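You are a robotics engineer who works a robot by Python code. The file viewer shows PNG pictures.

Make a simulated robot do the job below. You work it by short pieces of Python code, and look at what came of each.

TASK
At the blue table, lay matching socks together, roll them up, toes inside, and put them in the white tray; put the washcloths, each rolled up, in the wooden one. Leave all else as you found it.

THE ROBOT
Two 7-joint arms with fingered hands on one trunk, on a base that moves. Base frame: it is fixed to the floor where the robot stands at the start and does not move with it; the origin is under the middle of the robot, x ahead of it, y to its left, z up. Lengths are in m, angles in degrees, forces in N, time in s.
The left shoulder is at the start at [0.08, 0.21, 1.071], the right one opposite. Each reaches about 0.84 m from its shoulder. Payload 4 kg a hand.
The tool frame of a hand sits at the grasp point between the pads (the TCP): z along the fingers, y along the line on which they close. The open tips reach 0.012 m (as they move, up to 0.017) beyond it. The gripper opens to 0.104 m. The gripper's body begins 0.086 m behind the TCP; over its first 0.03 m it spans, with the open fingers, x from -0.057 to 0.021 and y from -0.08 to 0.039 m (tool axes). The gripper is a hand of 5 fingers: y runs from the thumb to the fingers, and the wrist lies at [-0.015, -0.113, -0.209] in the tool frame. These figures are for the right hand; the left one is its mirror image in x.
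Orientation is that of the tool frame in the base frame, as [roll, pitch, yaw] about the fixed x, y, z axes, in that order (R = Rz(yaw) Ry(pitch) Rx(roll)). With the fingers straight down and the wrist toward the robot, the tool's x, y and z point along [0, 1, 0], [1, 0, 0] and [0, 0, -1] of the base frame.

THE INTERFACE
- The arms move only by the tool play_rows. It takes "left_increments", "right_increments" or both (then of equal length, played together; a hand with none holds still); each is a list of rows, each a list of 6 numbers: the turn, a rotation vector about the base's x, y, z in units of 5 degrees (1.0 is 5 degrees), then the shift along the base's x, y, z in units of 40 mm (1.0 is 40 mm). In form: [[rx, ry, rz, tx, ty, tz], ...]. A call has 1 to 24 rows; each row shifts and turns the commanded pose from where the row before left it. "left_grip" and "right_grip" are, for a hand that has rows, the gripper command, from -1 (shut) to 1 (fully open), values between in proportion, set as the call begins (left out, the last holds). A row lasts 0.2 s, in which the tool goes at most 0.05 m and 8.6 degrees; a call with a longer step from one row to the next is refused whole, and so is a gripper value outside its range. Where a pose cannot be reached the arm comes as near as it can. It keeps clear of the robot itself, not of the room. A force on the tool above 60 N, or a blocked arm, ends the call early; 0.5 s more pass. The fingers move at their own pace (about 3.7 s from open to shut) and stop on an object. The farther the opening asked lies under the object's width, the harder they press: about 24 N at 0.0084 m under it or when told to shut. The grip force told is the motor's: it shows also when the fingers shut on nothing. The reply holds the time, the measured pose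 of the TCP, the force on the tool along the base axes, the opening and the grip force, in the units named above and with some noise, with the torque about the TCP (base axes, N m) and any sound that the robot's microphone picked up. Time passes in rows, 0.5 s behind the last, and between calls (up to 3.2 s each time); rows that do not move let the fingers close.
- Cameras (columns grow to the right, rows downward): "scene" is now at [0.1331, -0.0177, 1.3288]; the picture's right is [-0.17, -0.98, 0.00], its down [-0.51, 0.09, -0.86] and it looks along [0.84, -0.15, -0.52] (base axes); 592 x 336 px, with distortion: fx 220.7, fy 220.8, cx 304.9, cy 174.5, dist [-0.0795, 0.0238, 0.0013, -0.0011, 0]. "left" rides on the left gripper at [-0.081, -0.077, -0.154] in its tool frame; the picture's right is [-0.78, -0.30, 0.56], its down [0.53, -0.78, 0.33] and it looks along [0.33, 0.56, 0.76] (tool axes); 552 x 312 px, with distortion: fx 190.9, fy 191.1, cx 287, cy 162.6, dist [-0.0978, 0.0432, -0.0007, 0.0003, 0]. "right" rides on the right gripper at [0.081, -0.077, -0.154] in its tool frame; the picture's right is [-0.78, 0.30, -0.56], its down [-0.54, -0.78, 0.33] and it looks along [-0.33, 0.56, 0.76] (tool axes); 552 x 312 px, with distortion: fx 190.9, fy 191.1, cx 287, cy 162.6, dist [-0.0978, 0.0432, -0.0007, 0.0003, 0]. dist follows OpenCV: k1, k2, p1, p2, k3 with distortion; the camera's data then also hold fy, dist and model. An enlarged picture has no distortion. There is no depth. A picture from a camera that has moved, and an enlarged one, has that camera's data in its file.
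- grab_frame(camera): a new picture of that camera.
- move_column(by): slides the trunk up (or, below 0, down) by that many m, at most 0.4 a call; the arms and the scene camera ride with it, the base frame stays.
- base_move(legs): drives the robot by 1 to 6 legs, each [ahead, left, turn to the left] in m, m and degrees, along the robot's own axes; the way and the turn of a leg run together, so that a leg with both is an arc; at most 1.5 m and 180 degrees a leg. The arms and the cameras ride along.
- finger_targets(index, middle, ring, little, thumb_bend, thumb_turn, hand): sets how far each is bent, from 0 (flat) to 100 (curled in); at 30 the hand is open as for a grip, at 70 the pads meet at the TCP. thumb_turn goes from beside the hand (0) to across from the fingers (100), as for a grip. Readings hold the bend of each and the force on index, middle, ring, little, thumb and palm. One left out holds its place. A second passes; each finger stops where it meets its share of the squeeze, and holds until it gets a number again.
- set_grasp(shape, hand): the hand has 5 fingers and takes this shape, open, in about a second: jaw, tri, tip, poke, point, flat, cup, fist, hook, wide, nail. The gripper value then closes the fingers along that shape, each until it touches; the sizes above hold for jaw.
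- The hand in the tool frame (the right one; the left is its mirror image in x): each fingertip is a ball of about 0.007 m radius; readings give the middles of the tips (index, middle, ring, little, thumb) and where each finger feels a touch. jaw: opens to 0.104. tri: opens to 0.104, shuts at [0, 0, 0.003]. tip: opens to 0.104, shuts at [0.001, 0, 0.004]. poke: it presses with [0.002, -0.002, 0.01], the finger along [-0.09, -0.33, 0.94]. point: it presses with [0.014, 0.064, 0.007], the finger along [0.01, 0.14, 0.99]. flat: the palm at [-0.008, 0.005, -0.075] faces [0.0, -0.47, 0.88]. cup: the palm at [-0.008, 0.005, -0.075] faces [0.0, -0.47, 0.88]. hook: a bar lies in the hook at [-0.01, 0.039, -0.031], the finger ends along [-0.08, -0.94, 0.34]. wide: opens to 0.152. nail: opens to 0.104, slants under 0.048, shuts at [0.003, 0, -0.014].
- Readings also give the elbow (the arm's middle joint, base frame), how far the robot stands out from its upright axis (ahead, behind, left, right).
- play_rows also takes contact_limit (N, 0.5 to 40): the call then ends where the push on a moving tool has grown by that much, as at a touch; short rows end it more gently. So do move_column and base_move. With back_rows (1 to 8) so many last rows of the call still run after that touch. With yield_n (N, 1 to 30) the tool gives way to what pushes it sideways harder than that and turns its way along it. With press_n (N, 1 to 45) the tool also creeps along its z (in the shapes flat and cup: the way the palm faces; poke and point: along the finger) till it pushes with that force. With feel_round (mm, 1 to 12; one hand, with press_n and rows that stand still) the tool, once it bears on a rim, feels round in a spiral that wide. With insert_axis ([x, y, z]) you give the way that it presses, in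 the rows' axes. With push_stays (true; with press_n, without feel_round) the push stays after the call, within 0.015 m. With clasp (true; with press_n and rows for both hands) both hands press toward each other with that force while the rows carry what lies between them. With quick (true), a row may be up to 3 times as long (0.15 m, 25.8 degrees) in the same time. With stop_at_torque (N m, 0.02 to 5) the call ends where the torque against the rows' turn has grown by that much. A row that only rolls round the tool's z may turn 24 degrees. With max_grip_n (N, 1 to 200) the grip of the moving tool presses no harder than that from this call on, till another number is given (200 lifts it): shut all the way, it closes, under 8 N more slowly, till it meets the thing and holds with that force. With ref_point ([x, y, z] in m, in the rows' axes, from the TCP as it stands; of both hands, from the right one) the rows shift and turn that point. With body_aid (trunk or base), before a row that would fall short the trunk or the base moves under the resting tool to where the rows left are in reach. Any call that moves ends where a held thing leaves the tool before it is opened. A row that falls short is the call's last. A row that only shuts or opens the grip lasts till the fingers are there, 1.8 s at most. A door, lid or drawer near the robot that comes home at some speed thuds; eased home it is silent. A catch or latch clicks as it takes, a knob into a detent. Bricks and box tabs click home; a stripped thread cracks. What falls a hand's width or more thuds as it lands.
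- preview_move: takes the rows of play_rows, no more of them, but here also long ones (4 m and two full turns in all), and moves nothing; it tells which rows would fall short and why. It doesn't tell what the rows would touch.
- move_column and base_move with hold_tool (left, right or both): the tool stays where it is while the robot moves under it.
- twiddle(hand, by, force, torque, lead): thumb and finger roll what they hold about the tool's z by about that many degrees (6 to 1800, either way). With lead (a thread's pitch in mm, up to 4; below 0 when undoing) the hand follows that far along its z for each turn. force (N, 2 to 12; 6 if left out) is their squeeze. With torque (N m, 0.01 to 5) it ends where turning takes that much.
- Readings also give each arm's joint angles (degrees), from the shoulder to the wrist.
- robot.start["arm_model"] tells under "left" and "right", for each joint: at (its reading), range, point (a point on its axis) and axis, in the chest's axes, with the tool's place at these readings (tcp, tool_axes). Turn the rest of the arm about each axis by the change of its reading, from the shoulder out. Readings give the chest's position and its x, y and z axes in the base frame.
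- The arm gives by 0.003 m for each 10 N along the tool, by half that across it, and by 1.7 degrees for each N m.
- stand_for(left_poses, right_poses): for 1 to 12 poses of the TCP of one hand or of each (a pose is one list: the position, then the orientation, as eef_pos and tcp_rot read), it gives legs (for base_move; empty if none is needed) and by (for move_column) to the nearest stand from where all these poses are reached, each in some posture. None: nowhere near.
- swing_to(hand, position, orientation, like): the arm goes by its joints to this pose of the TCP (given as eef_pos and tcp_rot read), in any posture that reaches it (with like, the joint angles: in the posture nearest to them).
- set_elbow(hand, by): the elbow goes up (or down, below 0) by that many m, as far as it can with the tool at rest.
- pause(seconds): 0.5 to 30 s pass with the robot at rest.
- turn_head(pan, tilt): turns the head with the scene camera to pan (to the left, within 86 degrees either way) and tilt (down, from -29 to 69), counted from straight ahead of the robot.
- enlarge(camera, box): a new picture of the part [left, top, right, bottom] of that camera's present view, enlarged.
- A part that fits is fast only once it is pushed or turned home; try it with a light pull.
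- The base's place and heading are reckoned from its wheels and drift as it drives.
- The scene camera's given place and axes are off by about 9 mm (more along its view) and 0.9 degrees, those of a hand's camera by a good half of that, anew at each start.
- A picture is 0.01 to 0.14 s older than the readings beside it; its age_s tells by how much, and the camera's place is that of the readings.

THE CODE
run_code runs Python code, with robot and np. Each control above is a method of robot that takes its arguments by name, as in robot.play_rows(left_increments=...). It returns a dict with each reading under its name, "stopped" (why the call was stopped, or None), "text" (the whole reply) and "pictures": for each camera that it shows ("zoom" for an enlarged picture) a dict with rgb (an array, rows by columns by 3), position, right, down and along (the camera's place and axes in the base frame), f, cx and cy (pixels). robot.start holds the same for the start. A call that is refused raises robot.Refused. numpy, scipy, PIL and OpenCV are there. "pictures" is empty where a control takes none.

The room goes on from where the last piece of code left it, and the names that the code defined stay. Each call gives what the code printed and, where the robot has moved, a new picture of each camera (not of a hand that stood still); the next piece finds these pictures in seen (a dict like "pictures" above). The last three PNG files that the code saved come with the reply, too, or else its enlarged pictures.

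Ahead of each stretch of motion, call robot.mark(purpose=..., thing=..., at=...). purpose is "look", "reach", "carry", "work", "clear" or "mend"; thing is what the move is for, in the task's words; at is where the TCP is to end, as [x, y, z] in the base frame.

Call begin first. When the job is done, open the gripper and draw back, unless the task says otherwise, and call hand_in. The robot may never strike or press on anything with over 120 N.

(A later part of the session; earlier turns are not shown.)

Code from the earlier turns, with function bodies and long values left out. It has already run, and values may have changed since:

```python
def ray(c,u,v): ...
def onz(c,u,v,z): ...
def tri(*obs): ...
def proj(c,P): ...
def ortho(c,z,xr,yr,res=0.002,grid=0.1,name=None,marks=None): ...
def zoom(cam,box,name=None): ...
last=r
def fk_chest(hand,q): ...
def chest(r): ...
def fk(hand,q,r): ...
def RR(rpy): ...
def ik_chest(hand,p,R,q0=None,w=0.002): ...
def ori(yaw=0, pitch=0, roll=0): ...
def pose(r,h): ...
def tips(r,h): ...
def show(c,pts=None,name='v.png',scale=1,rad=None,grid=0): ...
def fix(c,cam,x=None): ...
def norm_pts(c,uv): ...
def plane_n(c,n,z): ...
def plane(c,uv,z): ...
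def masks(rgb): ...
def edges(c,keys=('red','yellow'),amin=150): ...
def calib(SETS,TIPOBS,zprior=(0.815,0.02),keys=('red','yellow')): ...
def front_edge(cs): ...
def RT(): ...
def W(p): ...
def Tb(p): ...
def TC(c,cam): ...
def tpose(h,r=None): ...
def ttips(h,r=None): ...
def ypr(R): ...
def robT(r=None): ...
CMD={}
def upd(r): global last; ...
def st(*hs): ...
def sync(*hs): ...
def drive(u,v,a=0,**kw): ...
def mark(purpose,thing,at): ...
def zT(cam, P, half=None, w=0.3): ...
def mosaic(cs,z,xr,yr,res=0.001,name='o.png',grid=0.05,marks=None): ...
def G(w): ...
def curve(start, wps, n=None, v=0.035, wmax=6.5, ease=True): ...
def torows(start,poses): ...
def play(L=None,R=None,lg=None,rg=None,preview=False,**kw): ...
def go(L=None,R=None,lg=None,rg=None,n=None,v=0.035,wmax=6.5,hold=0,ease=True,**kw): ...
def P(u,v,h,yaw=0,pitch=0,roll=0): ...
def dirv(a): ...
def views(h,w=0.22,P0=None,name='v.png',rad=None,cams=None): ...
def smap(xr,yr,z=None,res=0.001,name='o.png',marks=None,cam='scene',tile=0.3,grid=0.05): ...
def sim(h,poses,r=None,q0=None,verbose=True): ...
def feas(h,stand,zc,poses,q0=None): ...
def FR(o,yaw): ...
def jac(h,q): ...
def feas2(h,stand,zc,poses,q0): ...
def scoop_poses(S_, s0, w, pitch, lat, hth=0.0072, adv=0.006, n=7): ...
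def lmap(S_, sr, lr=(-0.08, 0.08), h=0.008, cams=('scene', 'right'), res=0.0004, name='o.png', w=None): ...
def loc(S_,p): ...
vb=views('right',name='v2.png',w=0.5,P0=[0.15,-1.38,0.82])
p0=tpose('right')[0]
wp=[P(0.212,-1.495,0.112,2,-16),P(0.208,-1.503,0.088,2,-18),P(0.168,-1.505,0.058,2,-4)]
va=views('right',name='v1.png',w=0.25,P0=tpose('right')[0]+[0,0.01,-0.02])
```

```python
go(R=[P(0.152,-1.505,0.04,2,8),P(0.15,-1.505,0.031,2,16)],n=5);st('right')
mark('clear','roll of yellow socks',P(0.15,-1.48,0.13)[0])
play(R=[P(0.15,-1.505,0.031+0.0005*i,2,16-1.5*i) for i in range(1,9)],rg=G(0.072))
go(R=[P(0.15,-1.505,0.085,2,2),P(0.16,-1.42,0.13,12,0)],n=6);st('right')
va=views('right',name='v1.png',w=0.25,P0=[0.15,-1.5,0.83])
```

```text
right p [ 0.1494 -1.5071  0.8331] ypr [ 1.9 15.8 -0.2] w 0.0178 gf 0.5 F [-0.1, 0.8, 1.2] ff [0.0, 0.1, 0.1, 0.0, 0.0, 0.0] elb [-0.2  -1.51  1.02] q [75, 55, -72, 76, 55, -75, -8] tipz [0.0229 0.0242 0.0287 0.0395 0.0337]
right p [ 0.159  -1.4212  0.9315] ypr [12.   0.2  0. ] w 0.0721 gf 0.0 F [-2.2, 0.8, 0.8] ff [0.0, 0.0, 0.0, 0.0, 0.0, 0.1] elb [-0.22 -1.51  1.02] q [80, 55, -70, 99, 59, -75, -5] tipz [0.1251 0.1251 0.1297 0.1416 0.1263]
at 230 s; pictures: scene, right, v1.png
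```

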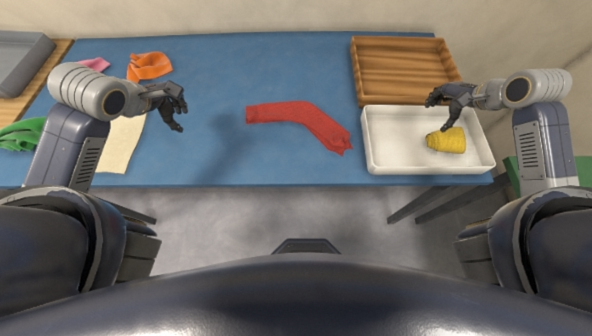

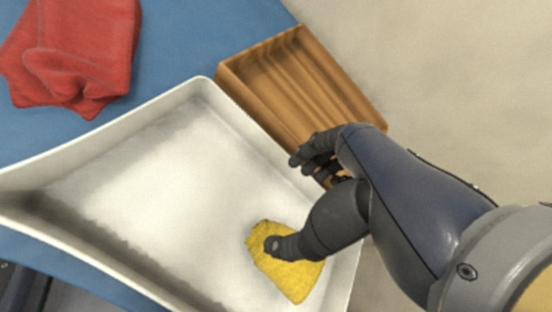

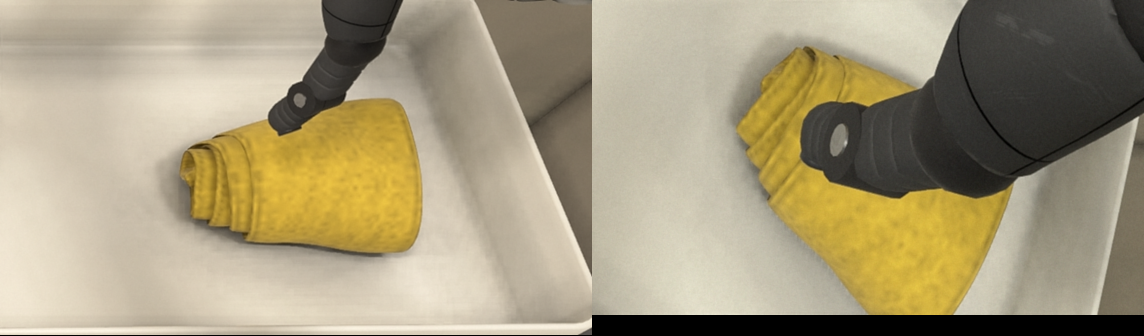

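```python
cs=smap((0.04,0.36),(-1.28,-0.80),tile=0.3,res=0.0005)
S_=FR((0.115,-1.187),40)
lmap(S_,(-0.04,0.2),lr=(-0.09,0.09),h=0.004,name='v1.png')
```

```text
at 230 s; pictures: o.png, v1.png
```

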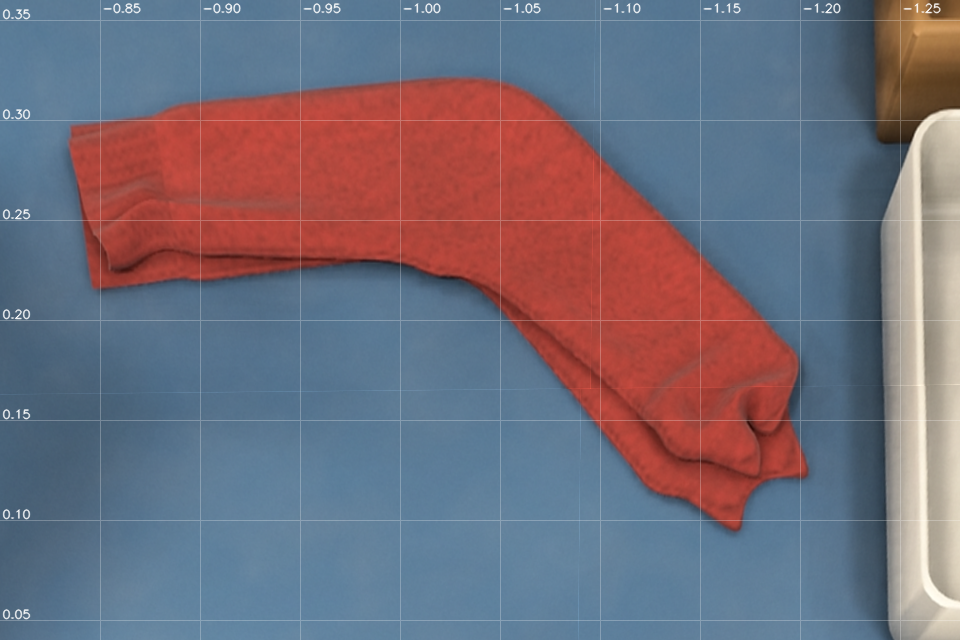

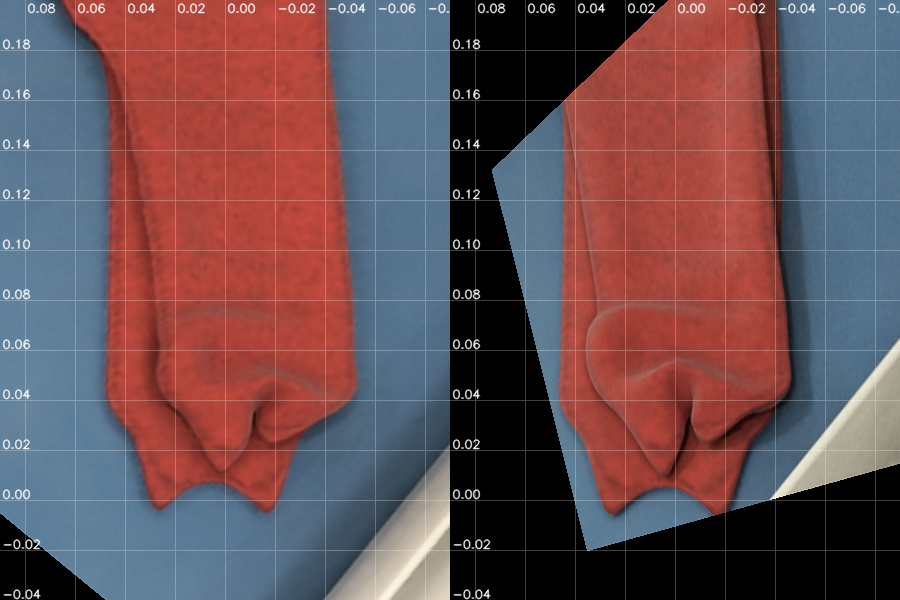

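```python
ps=scoop_poses(S_,0.007,0.03,-7,0.005,hth=0.0068,adv=0.012,n=8)
mark('reach','toes of the red socks',ps[0][0])
wp=[P(0.145,-1.25,0.115,30,-3),(ps[0][0]+[0,0,0.045],ps[0][1]),ps[0]]
go(R=wp,rg=G(0.03),n=14);st('right')
views('right',name='v1.png',w=0.16)
mark('work','toes of the red socks',S_(0.105,0.028)[0])
play(R=ps[1:],rg=-1,max_grip_n=10);st('right');print(last['right_fingertips'])
views('right',name='v2.png',w=0.16)
go(R=[S_(0.036,0.03,0,0.005),S_(0.058,0.048,15,0.006)],n=5);st('right')
views('right',name='v3.png',w=0.18);
```

```text
right p [ 0.1251 -1.173   0.8151] ypr [40. -7.  0.] w 0.0311 gf 0.0 F [-1.4, 0.4, 4.0] ff [0.0, 0.0, 0.0, 0.1, 2.6, 0.1] elb [-0.22 -1.44  0.95] q [74, 35, -98, 105, 42, -54, -10] tipz [0.012  0.0114 0.0157 0.0281 0.0072]
right p [ 0.1347 -1.1646  0.8152] ypr [40.  -7.2  0. ] w 0.0 gf 9.9 F [-0.8, 0.9, 5.3] ff [0.1, 0.1, 0.0, 0.0, 0.0, 0.0] elb [-0.2  -1.44  0.95] q [70, 34, -96, 103, 41, -54, -9] tipz [0.0098 0.0094 0.0131 0.0253 0.0083]
[[0.0067, 0.0032, 0.0038], [-0.0103, 0.0015, 0.004], [-0.0269, -0.0002, 0.0001], [-0.0434, 0.0014, -0.012], [0.0002, -0.0089, 0.0038]]
right p [ 0.1557 -1.1464  0.8499] ypr [40.  14.8  0.1] w 0.0 gf 8.9 F [-2.1, 0.6, 0.4] ff [0.0, 0.0, 0.1, 0.1, 0.1, 0.0] elb [-0.07 -1.42  1.01] q [36, 52, -76, 91, 49, -79, 7] tipz [0.0434 0.0436 0.0478 0.0591 0.0464]
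at 236 s; pictures: scene, right, v1.png, v2.png, v3.png
```

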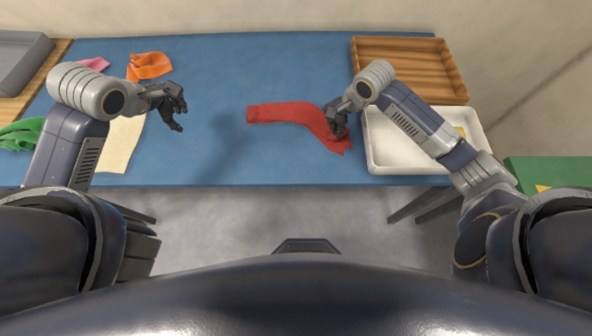

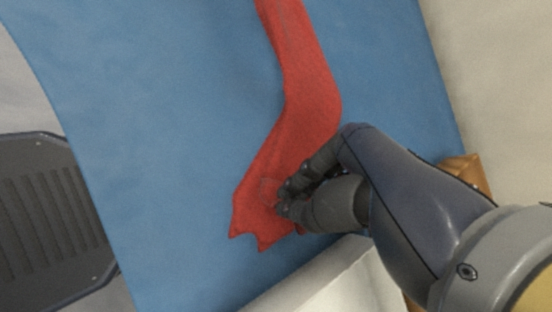

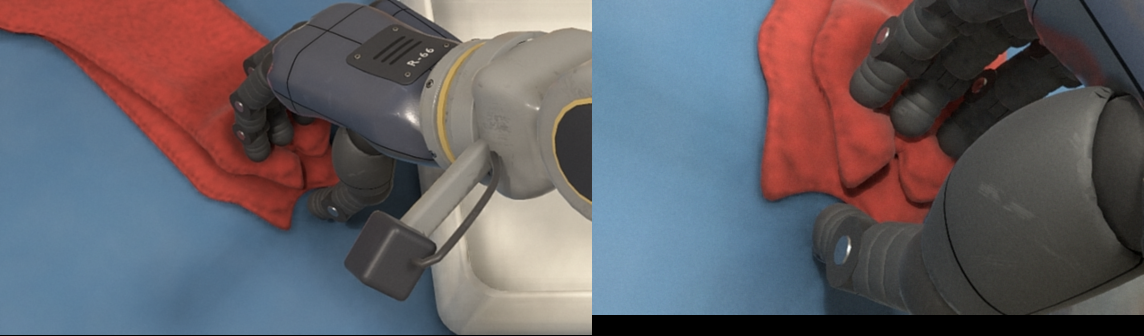

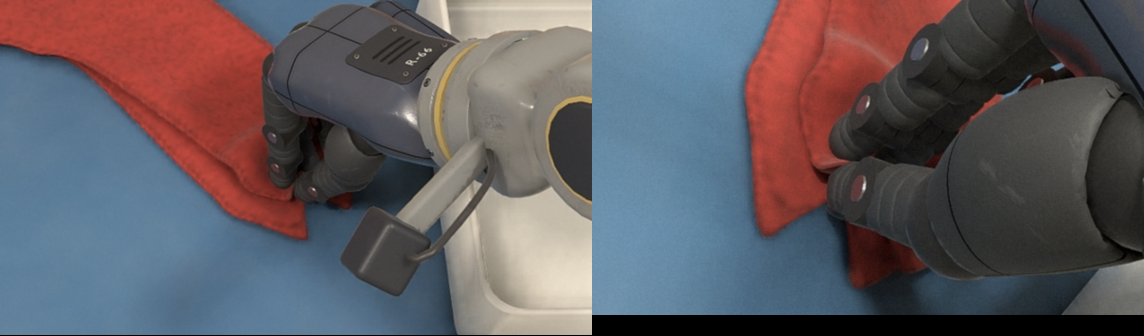

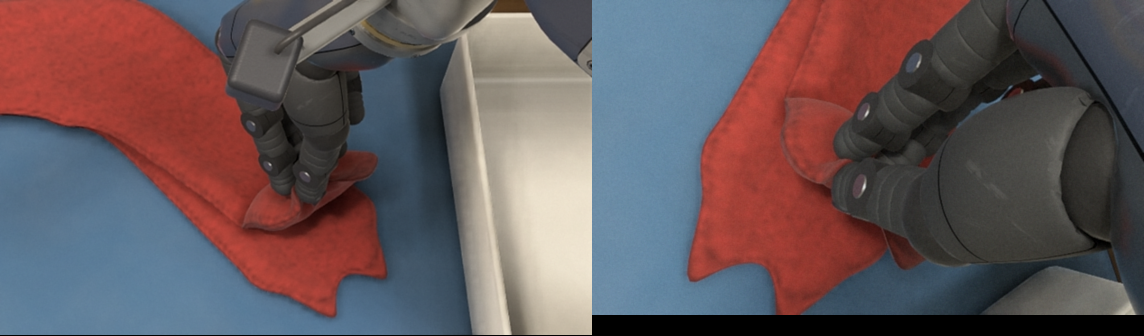

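```python
go(R=[S_(0.085,0.04,28,0.009),S_(0.108,0.023,38,0.011)],n=5);st('right')
mark('clear','toe of the upper red sock',S_(0.14,0.05)[0])
play(R=[S_(0.109,0.025,38,0.011),S_(0.113,0.027,38,0.011),S_(0.123,0.029,38,0.011),S_(0.136,0.032,36,0.011),S_(0.142,0.045,30,0.011)],rg=G(0.022))
ps=scoop_poses(S_,0.007,0.028,-4,0.005,hth=0.0068,adv=0.01,n=8)
mark('reach','toe of the lower red sock',ps[0][0])
go(R=[S_(0.125,0.07,20,0.008),S_(0.06,0.072,4,0.005),(ps[0][0]+[0,0,0.028],ps[0][1])],rg=G(0.028),n=10);st('right')
views('right',name='v3.png',w=0.2,P0=S_(0.06,0.01)[0])
lmap(S_,(-0.04,0.2),lr=(-0.09,0.09),h=0.004,name='v1.png',res=0.0005)
```

```text
right p [ 0.1904 -1.1109  0.8238] ypr [39.9 38.   0.1] w 0.0 gf 10.6 F [-0.8, 1.8, 0.8] ff [0.0, 0.0, 0.1, 0.0, 0.0, 0.0] elb [ 0.02 -1.31  1.06] q [6, 64, -71, 52, 59, -88, 2] tipz [0.0168 0.0177 0.0218 0.0303 0.0241]
right p [ 0.125  -1.1745  0.8412] ypr [39.7 -4.3  0.2] w 0.0284 gf 0.0 F [-0.1, -0.8, 0.2] ff [0.0, 0.0, 0.1, 0.0, 0.1, 0.0] elb [-0.2  -1.44  0.96] q [68, 36, -91, 108, 42, -62, -7] tipz [0.0372 0.0364 0.0406 0.0523 0.034 ]
at 242 s; pictures: scene, right, v3.png, v1.png
```

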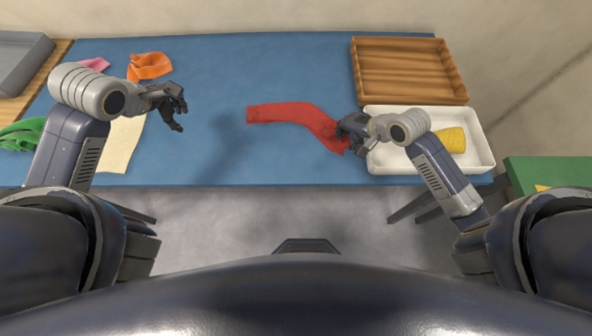

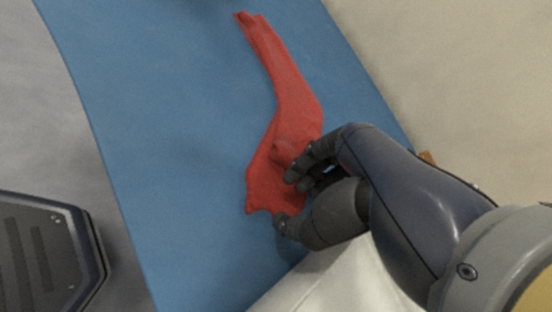

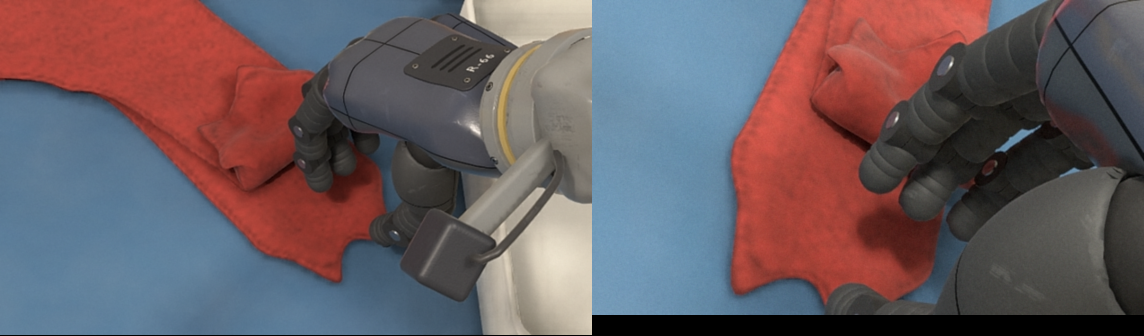

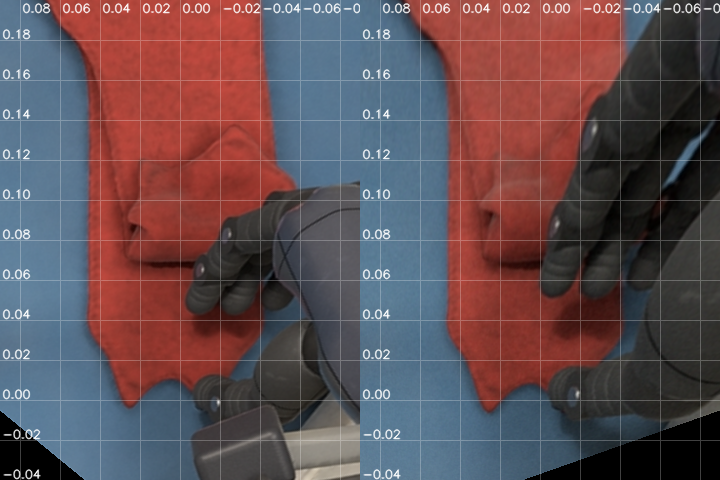

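```python
ps=scoop_poses(S_,0.008,0.028,-4,0.005,hth=0.0065,adv=0.01,n=8)
go(R=[ps[0]],n=4);st('right')
mark('work','toe of the lower red sock',S_(0.11,0.026)[0])
play(R=ps[1:],rg=-1,max_grip_n=10);st('right');print(last['right_fingertips'])
views('right',name='v1.png',w=0.16)
go(R=[S_(0.034,0.032,2,0.005),S_(0.07,0.052,22,0.005),S_(0.112,0.028,42,0.005)],n=11);st('right')
views('right',name='v2.png',w=0.18,P0=S_(0.09,0.02)[0]);
```

```text
right p [ 0.1254 -1.1736  0.8137] ypr [39.8 -4.1  0.2] w 0.0286 gf 0.0 F [-1.7, 0.5, 2.8] ff [0.0, 0.0, 0.0, 0.1, 3.4, 0.1] elb [-0.21 -1.43  0.95] q [70, 33, -94, 104, 40, -59, -10] tipz [0.0097 0.0089 0.013  0.0247 0.0066]
right p [ 0.133  -1.1673  0.8135] ypr [39.8 -4.   0.2] w 0.0 gf 10.3 F [-2.4, 0.7, 6.9] ff [0.1, 0.0, 0.1, 0.0, 0.0, 0.1] elb [-0.2  -1.43  0.95] q [66, 35, -92, 102, 40, -58, -8] tipz [0.0082 0.0083 0.0111 0.0236 0.0068]
[[0.0064, 0.0023, 0.0035], [-0.011, 0.0002, 0.0032], [-0.0287, -0.0008, 0.0002], [-0.0412, 0.0018, -0.0121], [-0.0011, -0.0048, 0.0044]]
right p [ 0.1973 -1.113   0.8293] ypr [40.  42.4  0.1] w 0.0 gf 10.3 F [-2.2, 0.6, 1.2] ff [0.0, 0.0, 0.1, 0.0, 0.0, 0.0] elb [ 0.03 -1.29  1.07] q [1, 67, -70, 43, 60, -91, -1] tipz [0.0233 0.0227 0.0276 0.0349 0.0271]
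at 251 s; pictures: scene, right, v1.png, v2.png
```

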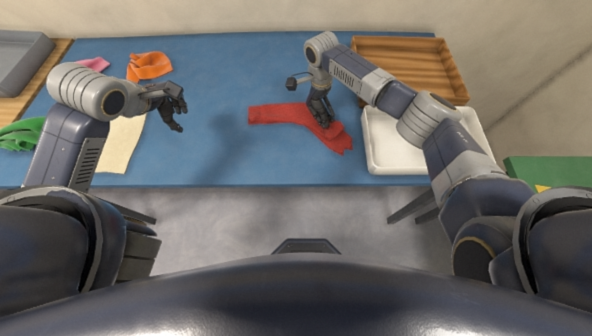

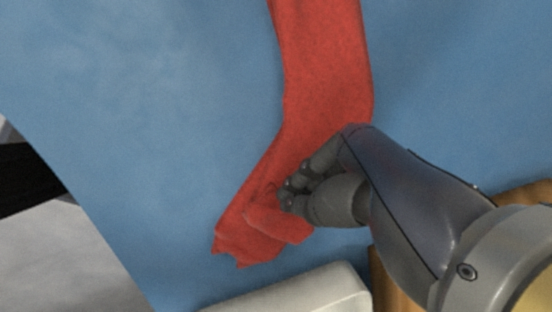

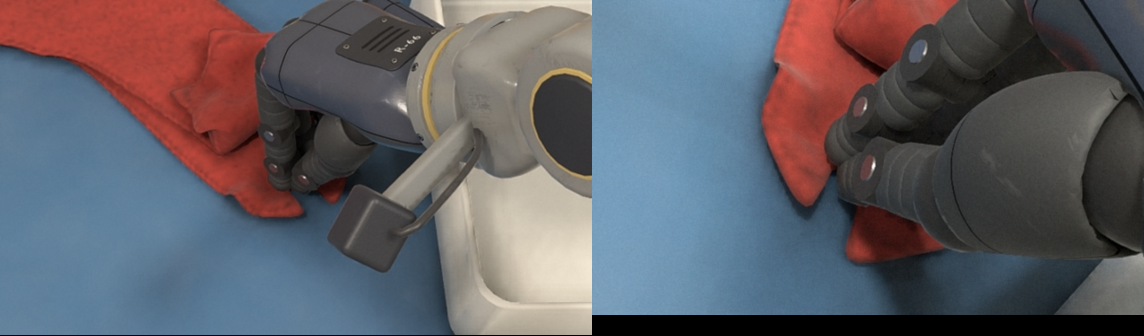

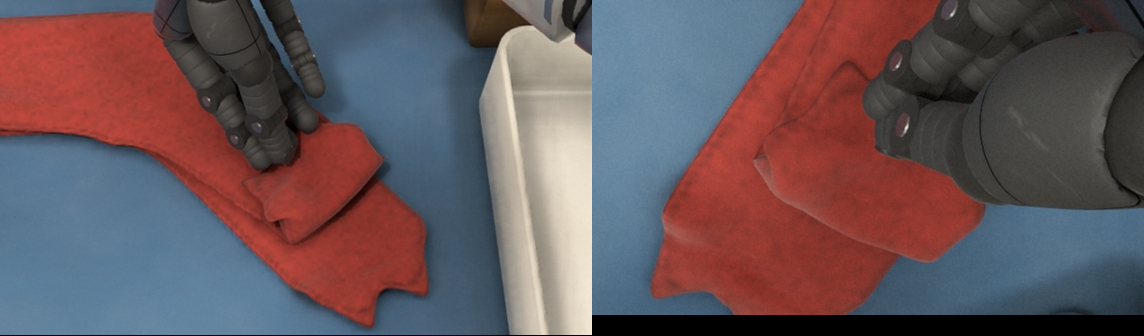

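```python
mark('mend','toe of the lower red sock',S_(0.032,0.011)[0])
go(R=[S_(0.108,0.058,30,0.005),S_(0.06,0.062,8,0.007),S_(0.03,0.034,0,0.008)],rg=G(0.03),n=10);st('right')
lmap(S_,(-0.04,0.2),lr=(-0.09,0.09),h=0.004,name='v1.png',res=0.0005)
```

```text
right p [ 0.133  -1.1635  0.8347] ypr [40.   0.   0.2] w 0.0286 gf 0.1 F [0.1, -0.6, 1.2] ff [0.0, 0.0, 0.0, 0.0, 0.1, 0.1] elb [-0.17 -1.44  0.96] q [59, 38, -86, 104, 41, -66, -3] tipz [0.0283 0.0291 0.0317 0.045  0.0296]
at 255 s; pictures: scene, right, v1.png
```

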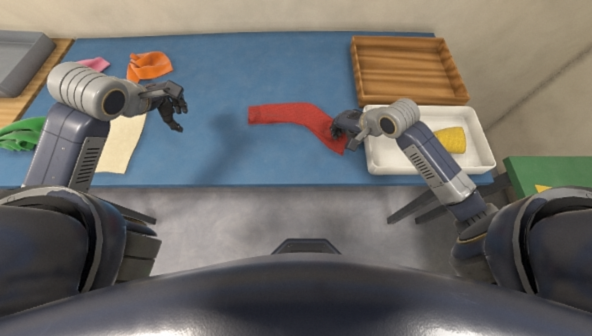

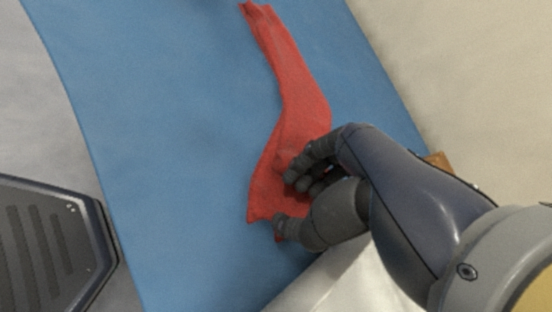

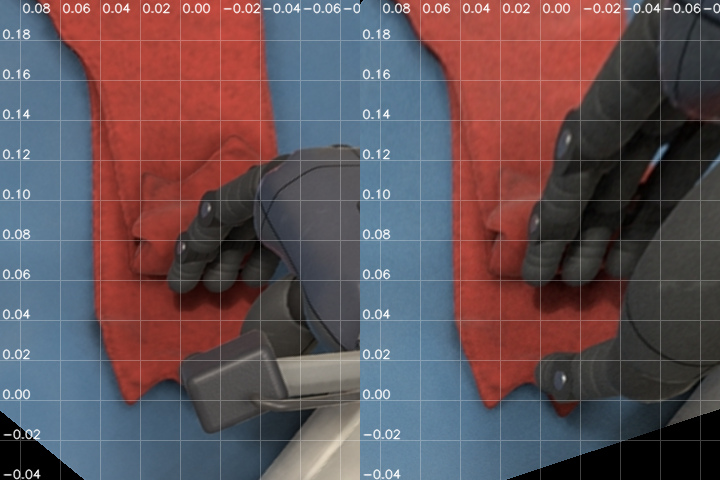

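```python
go(R=[S_(0.033,0.0103,0,0.008)],rg=G(0.025),n=4,hold=1);st('right')
play(R=[CMD['right']]*7,rg=-1,press_n=5,max_grip_n=10);st('right');print(last['right_fingertips'])
views('right',name='v1.png',w=0.16)
mark('work','toe of the lower red sock',S_(0.10,0.026)[0])
go(R=[S_(0.04,0.028,2,0.007),S_(0.058,0.046,15,0.006)],n=4);st('right')
views('right',name='v2.png',w=0.18);
```

```text
right p [ 0.1352 -1.1621  0.8134] ypr [39.9  0.   0.1] w 0.0231 gf 0.1 F [-1.5, 0.4, 6.9] ff [0.0, 0.1, 0.0, 0.1, 0.0, 0.0] elb [-0.17 -1.43  0.95] q [60, 36, -88, 101, 39, -63, -4] tipz [0.0079 0.0073 0.0118 0.0228 0.0087]
right p [ 0.1353 -1.1618  0.8137] ypr [39.9  0.1  0.1] w 0.0 gf 9.8 F [0.1, 1.5, 5.2] ff [0.1, 0.0, 0.0, 0.1, 0.0, 0.1] elb [-0.17 -1.43  0.96] q [59, 36, -88, 101, 39, -63, -4] tipz [0.0072 0.0067 0.0109 0.0231 0.0081]
[[0.0076, 0.0029, 0.0045], [-0.0113, 0.0039, 0.005], [-0.0269, -0.0006, 0.0008], [-0.043, 0.0016, -0.0115], [-0.0006, -0.0096, 0.0036]]
right p [ 0.1553 -1.1446  0.8465] ypr [40.2 14.8  0.3] w 0.0 gf 10.2 F [-2.0, -0.2, 0.7] ff [0.1, 0.0, 0.0, 0.0, 0.0, 0.0] elb [-0.07 -1.41  1.  ] q [35, 51, -75, 91, 48, -80, 6] tipz [0.0394 0.0386 0.0437 0.055  0.0435]
at 260 s; pictures: scene, right, v1.png, v2.png
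```

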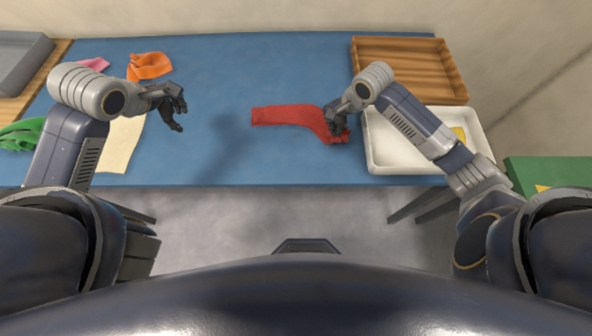

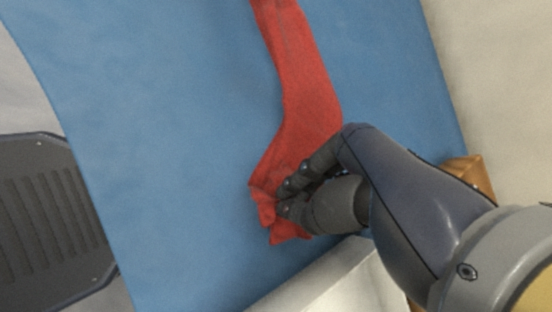

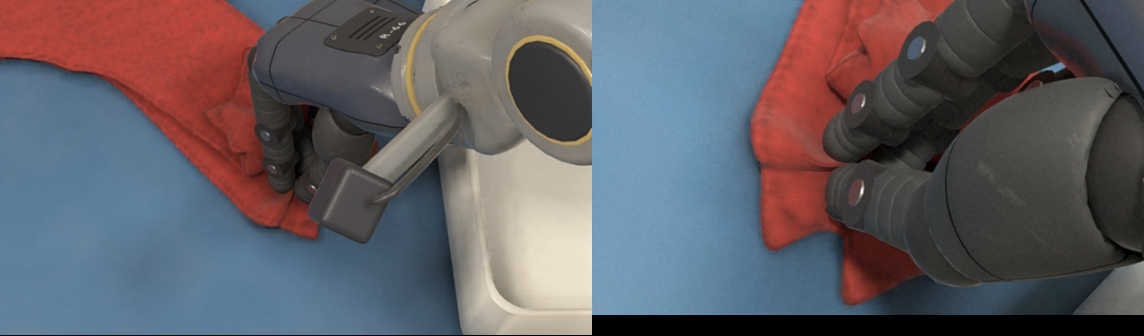

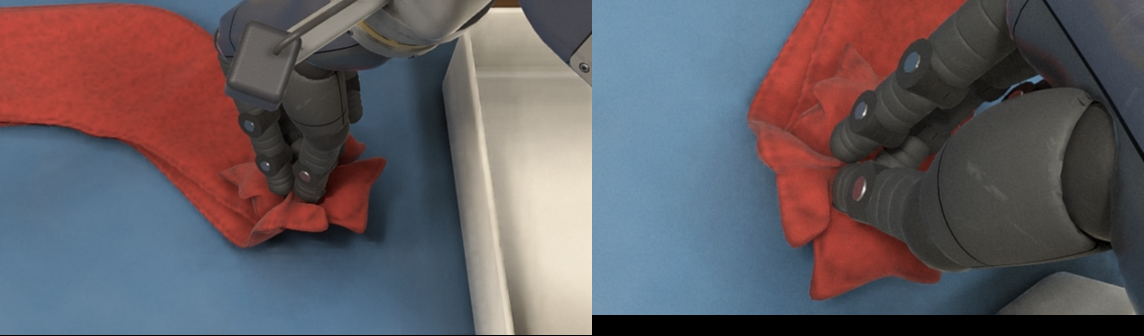

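```python
go(R=[S_(0.085,0.042,30,0.006),S_(0.112,0.025,42,0.006)],n=6);st('right')
views('right',name='v1.png',w=0.18,P0=S_(0.09,0.02)[0])
mark('clear','toes of the red socks',S_(0.148,0.045)[0])
play(R=[S_(0.113,0.027,42,0.006),S_(0.117,0.029,42,0.006),S_(0.127,0.031,42,0.006),S_(0.14,0.033,40,0.006),S_(0.148,0.045,33,0.006)],rg=G(0.02));st('right')
va=views('right',name='v2.png',w=0.18,P0=S_(0.10,0.02)[0])
lmap(S_,(0.0,0.22),lr=(-0.09,0.09),h=0.008,name='v3.png',res=0.0005)
```

```text
right p [ 0.197  -1.1098  0.8256] ypr [40.2 42.2  0.3] w 0.0 gf 10.1 F [-1.4, 1.7, 2.3] ff [0.0, 0.0, 0.0, 0.0, 0.1, 0.0] elb [ 0.02 -1.29  1.07] q [1, 66, -69, 42, 59, -91, -1] tipz [0.0183 0.0172 0.0233 0.0309 0.0274]
right p [ 0.2243 -1.0876  0.8455] ypr [40.1 33.1 -0.1] w 0.0221 gf 0.1 F [-1.6, 1.2, 1.4] ff [0.0, 0.1, 0.0, 0.0, 0.1, 0.0] elb [ 0.03 -1.29  1.08] q [2, 68, -69, 46, 60, -85, 0] tipz [0.0312 0.0308 0.0329 0.0429 0.051 ]
at 264 s; pictures: scene, right, v1.png, v2.png, v3.png
```

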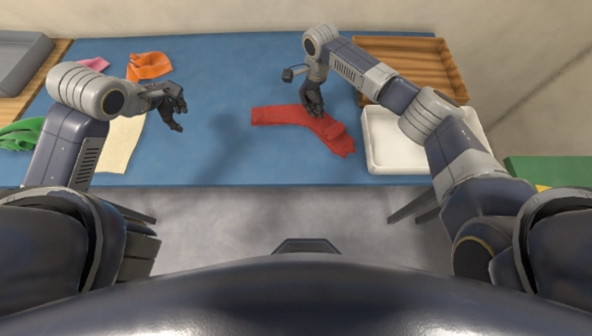

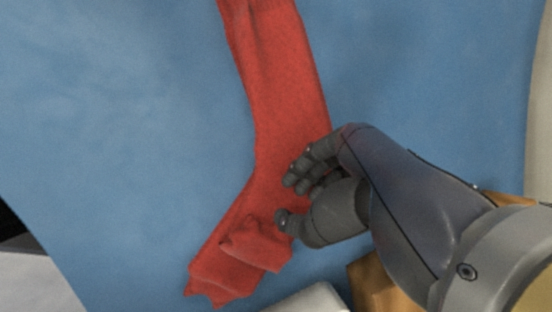

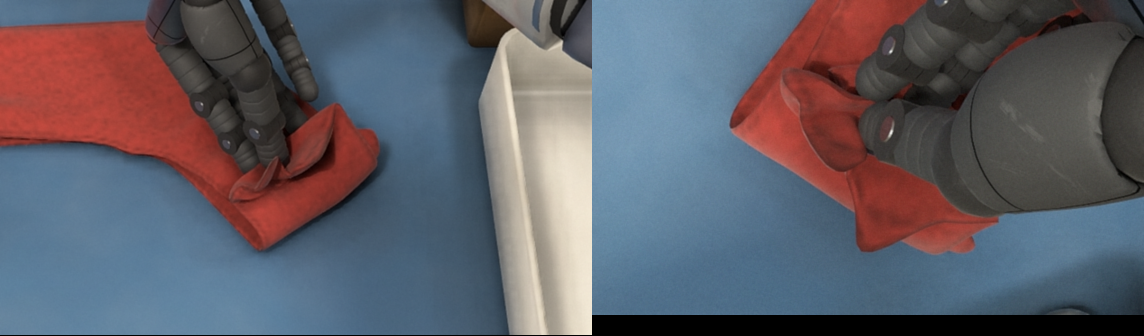

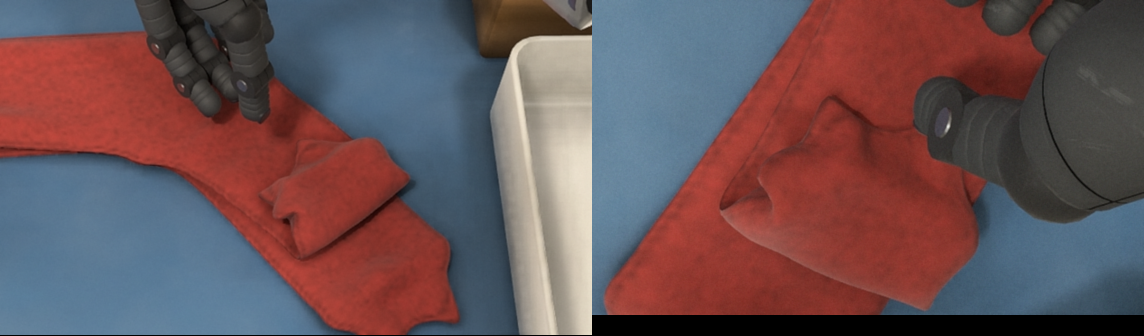

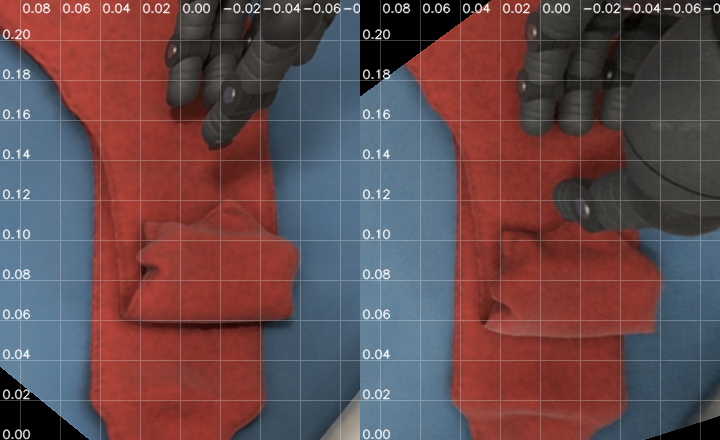

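```python
mark('mend','toe of the lower red sock',S_(0.02,0.011)[0])
go(R=[S_(0.125,0.066,20,0.007),S_(0.06,0.066,5,0.008),S_(0.021,0.04,0,0.008)],rg=G(0.026),n=9);st('right')
lmap(S_,(-0.06,0.18),lr=(-0.09,0.09),h=0.004,name='v1.png',res=0.0005)
```

```text
right p [ 0.1262 -1.1664  0.8406] ypr [40.  -0.3  0.1] w 0.0277 gf 0.1 F [-1.2, 1.2, 1.6] ff [0.1, 0.0, 0.1, 0.0, 0.0, 0.1] elb [-0.17 -1.44  0.96] q [61, 37, -87, 106, 41, -67, -3] tipz [0.0347 0.035  0.0379 0.0504 0.0353]
at 266 s; pictures: scene, right, v1.png
```

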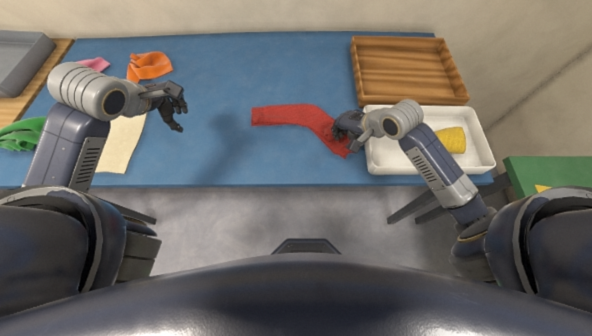

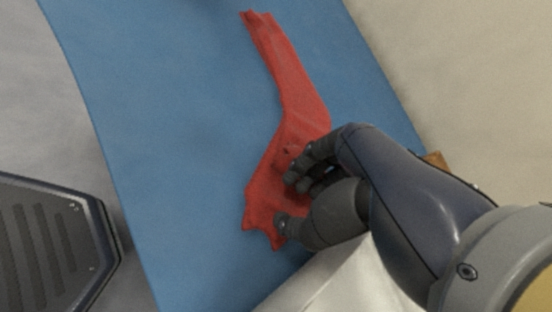

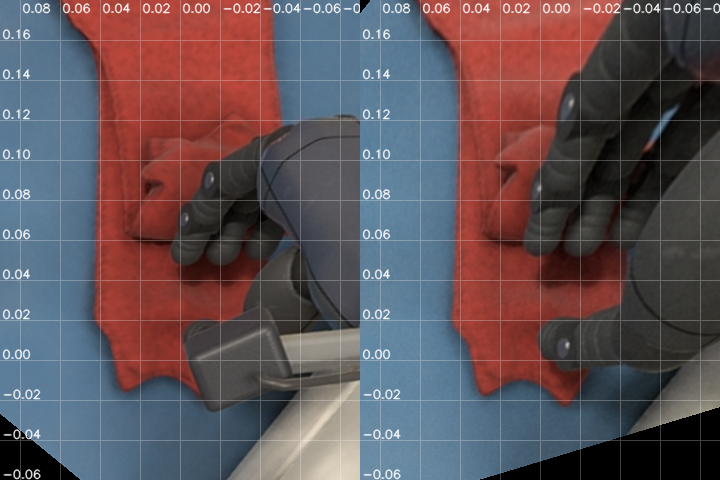

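```python
go(R=[S_(0.018,0.0103,0,0.008)],n=4,hold=1);st('right')
play(R=[S_(0.018+0.001*min(i,5),0.0112,0,0.008) for i in range(1,8)],rg=-1,press_n=5,max_grip_n=10);st('right');print(last['right_fingertips'])
views('right',name='v1.png',w=0.16)
mark('work','toes of the red socks',S_(0.148,0.028)[0])
go(R=[S_(0.034,0.034,2,0.008),S_(0.085,0.066,22,0.008),S_(0.148,0.028,42,0.008)],n=13);st('right')
views('right',name='v2.png',w=0.2,P0=S_(0.12,0.02)[0]);
```

```text
right p [ 0.1241 -1.1682  0.8129] ypr [40.  -0.4  0.1] w 0.0279 gf 0.0 F [-0.3, 0.9, 5.8] ff [0.0, 0.0, 0.1, 0.0, 0.0, 0.0] elb [-0.19 -1.43  0.95] q [64, 34, -91, 103, 39, -63, -6] tipz [0.007  0.0081 0.0102 0.0228 0.0076]
right p [ 0.1274 -1.165   0.8141] ypr [40.  -0.2  0.1] w 0.0 gf 9.8 F [-0.8, 2.1, 4.2] ff [0.0, 0.1, 0.0, 0.0, 0.0, 0.0] elb [-0.18 -1.43  0.95] q [62, 35, -89, 103, 39, -64, -6] tipz [0.0069 0.0073 0.0118 0.0244 0.0082]
[[0.0054, 0.005, 0.0052], [-0.0113, 0.0035, 0.0048], [-0.0284, -0.0008, 0.0002], [-0.0428, 0.0025, -0.0124], [-0.001, -0.0092, 0.0039]]
right p [ 0.2233 -1.0859  0.8285] ypr [40.  42.3 -0.1] w 0.0 gf 9.6 F [0.3, 2.0, 1.7] ff [0.0, 0.0, 0.0, 0.0, 0.1, 0.0] elb [ 0.03 -1.24  1.09] q [-9, 71, -66, 26, 60, -87, -7] tipz [0.0212 0.0205 0.0269 0.0341 0.0299]
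at 273 s; pictures: scene, right, v1.png, v2.png
```

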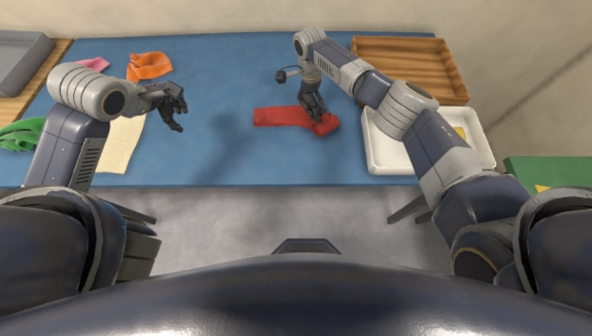

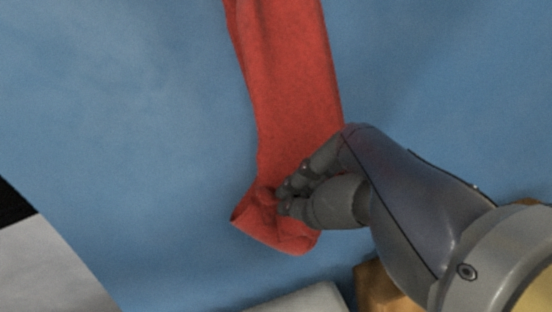

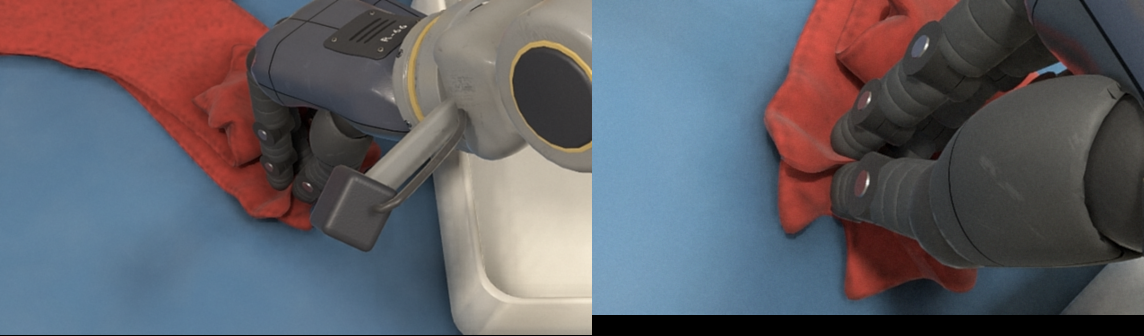

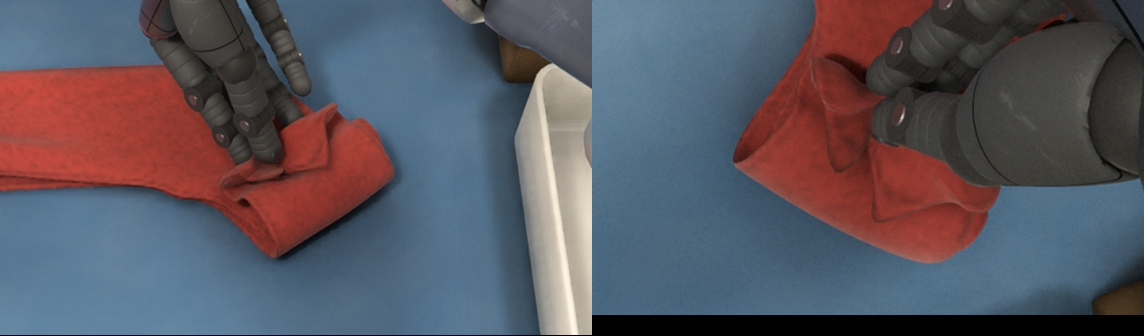

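```python
mark('clear','toes of the red socks',S_(0.168,0.032)[0])
play(R=[S_(0.149,0.029,41,0.008),S_(0.153,0.029,38,0.008),S_(0.159,0.029,34,0.008),S_(0.165,0.029,29,0.008),S_(0.168,0.029,24,0.008)],rg=G(0.024));st('right');print(loc(S_,ttips('right')[4]))
va=views('right',name='v2.png',w=0.2,P0=S_(0.13,0.02)[0])
lmap(S_,(0.04,0.26),lr=(-0.08,0.1),h=0.01,name='v3.png',res=0.0005)
```

```text
right p [ 0.2383 -1.0729  0.8298] ypr [40.1 24.3 -0.3] w 0.0251 gf 0.1 F [-1.3, 1.0, -0.2] ff [0.0, 0.0, 0.1, 0.0, 0.0, 0.1] elb [ 0.02 -1.31  1.06] q [5, 64, -68, 51, 56, -76, 1] tipz [0.0162 0.0163 0.0203 0.03   0.0333]
[0.1486 0.0084 0.0333]
at 275 s; pictures: scene, right, v2.png, v3.png
```

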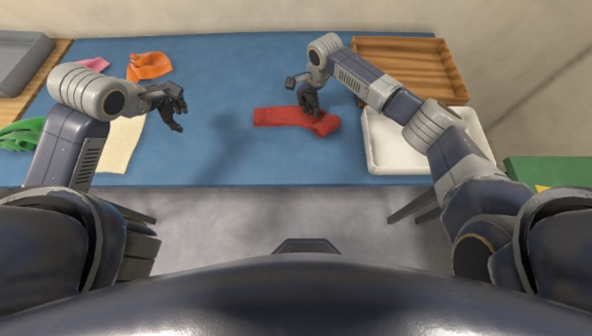

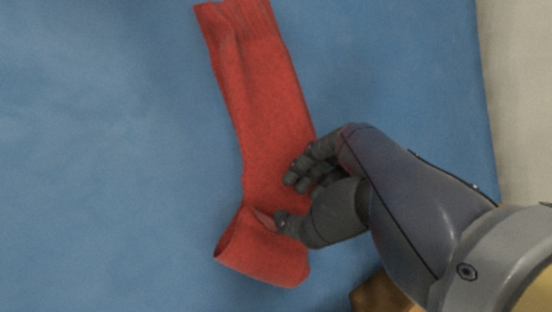

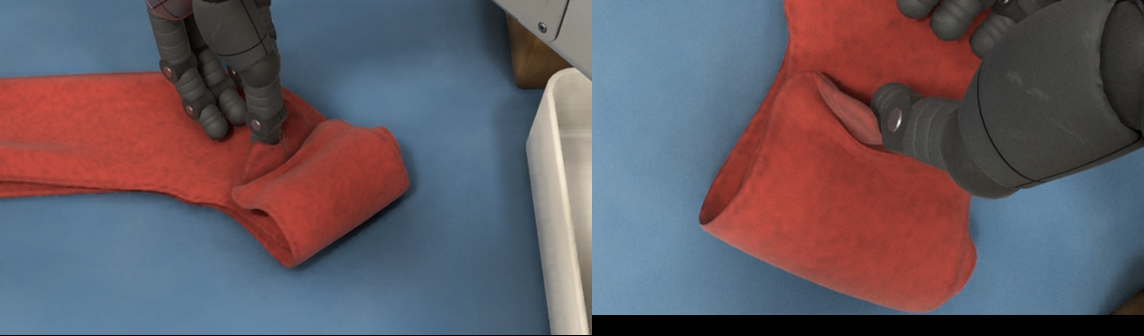

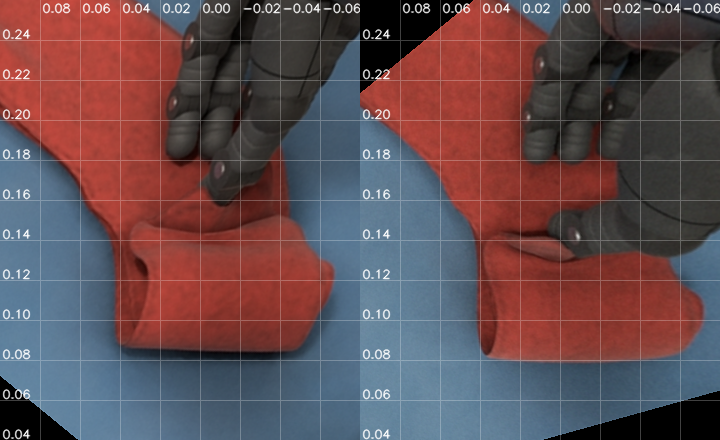

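```python
go(R=[S_(0.171,0.046,20,0.008)],n=4);st('right');print(loc(S_,ttips('right')[4]))
va=views('right',name='v2.png',w=0.2,P0=S_(0.13,0.02)[0])
```

```text
right p [ 0.2408 -1.072   0.8466] ypr [40.2 20.   0.1] w 0.0251 gf 0.0 F [-1.5, -0.4, -0.4] ff [0.1, 0.0, 0.1, 0.0, 0.0, 0.1] elb [ 0.01 -1.32  1.06] q [8, 64, -67, 57, 55, -76, 3] tipz [0.0342 0.0342 0.0382 0.0485 0.0486]
[0.1507 0.0075 0.0486]
at 277 s; pictures: scene, right, v2.png
```

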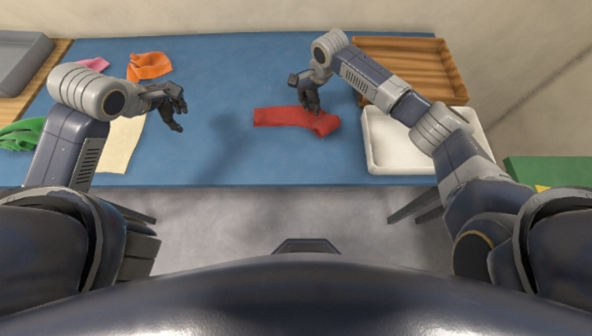

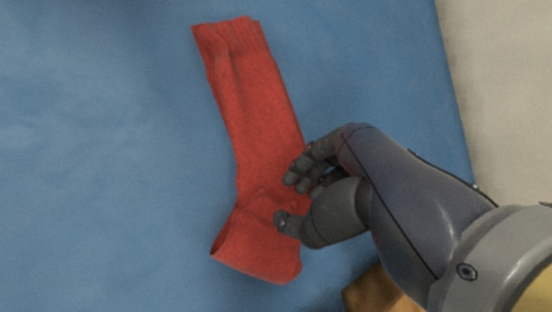

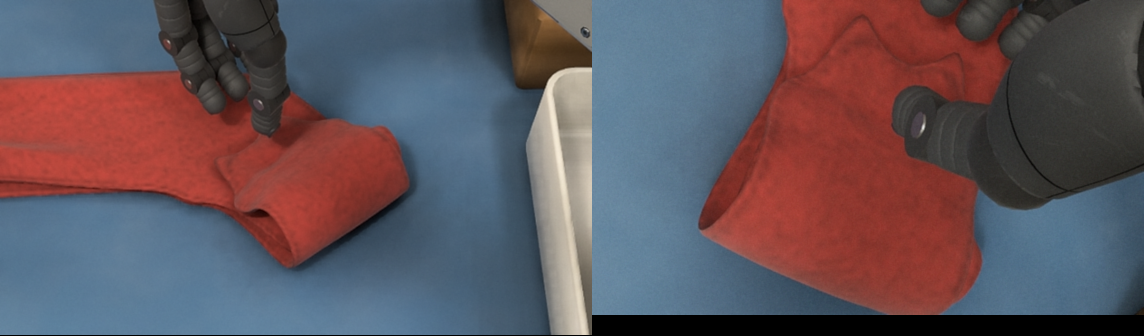

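```python
mark('reach','rolled end of the red socks',S_(0.095,0.02)[0])
go(R=[S_(0.155,0.072,10,0.008),S_(0.105,0.076,-8,0.008),S_(0.082,0.062,-15,0.008)],L=[P(0.09,-0.64,0.17,10)],rg=G(0.04),n=8)
drive(-0.24,-0.97,0.6,hold_tool='right');st()
lmap(S_,(0.04,0.28),lr=(-0.08,0.12),h=0.01,name='v3.png',res=0.0005)
```

```text
robot in T [-0.2359 -0.9699  0.7   ] took 3.4
left p [ 0.1793 -0.5499  0.9723] ypr [10.2  0.   0.1] w 0.0433 gf 0.0 F [1.8, 0.2, 0.4] ff [0.0, 0.1, 0.1, 0.0, 0.0, 0.1] elb [-0.2  -0.5   1.04] q [93, 60, -72, 112, 55, -81, 16] tipz [0.1663 0.1665 0.17   0.1821 0.1673]
right p [ 0.1728 -1.1267  0.8627] ypr [ 40.2 -14.8  -0.2] w 0.0403 gf 0.0 F [0.5, 0.4, 0.3] ff [0.0, 0.1, 0.1, 0.0, 0.0, 0.1] elb [-0.21 -1.36  0.97] q [102, 39, -111, 118, 55, -51, -24] tipz [0.0637 0.0638 0.0677 0.0793 0.0508]
at 283 s; pictures: scene, right, left, v3.png
```

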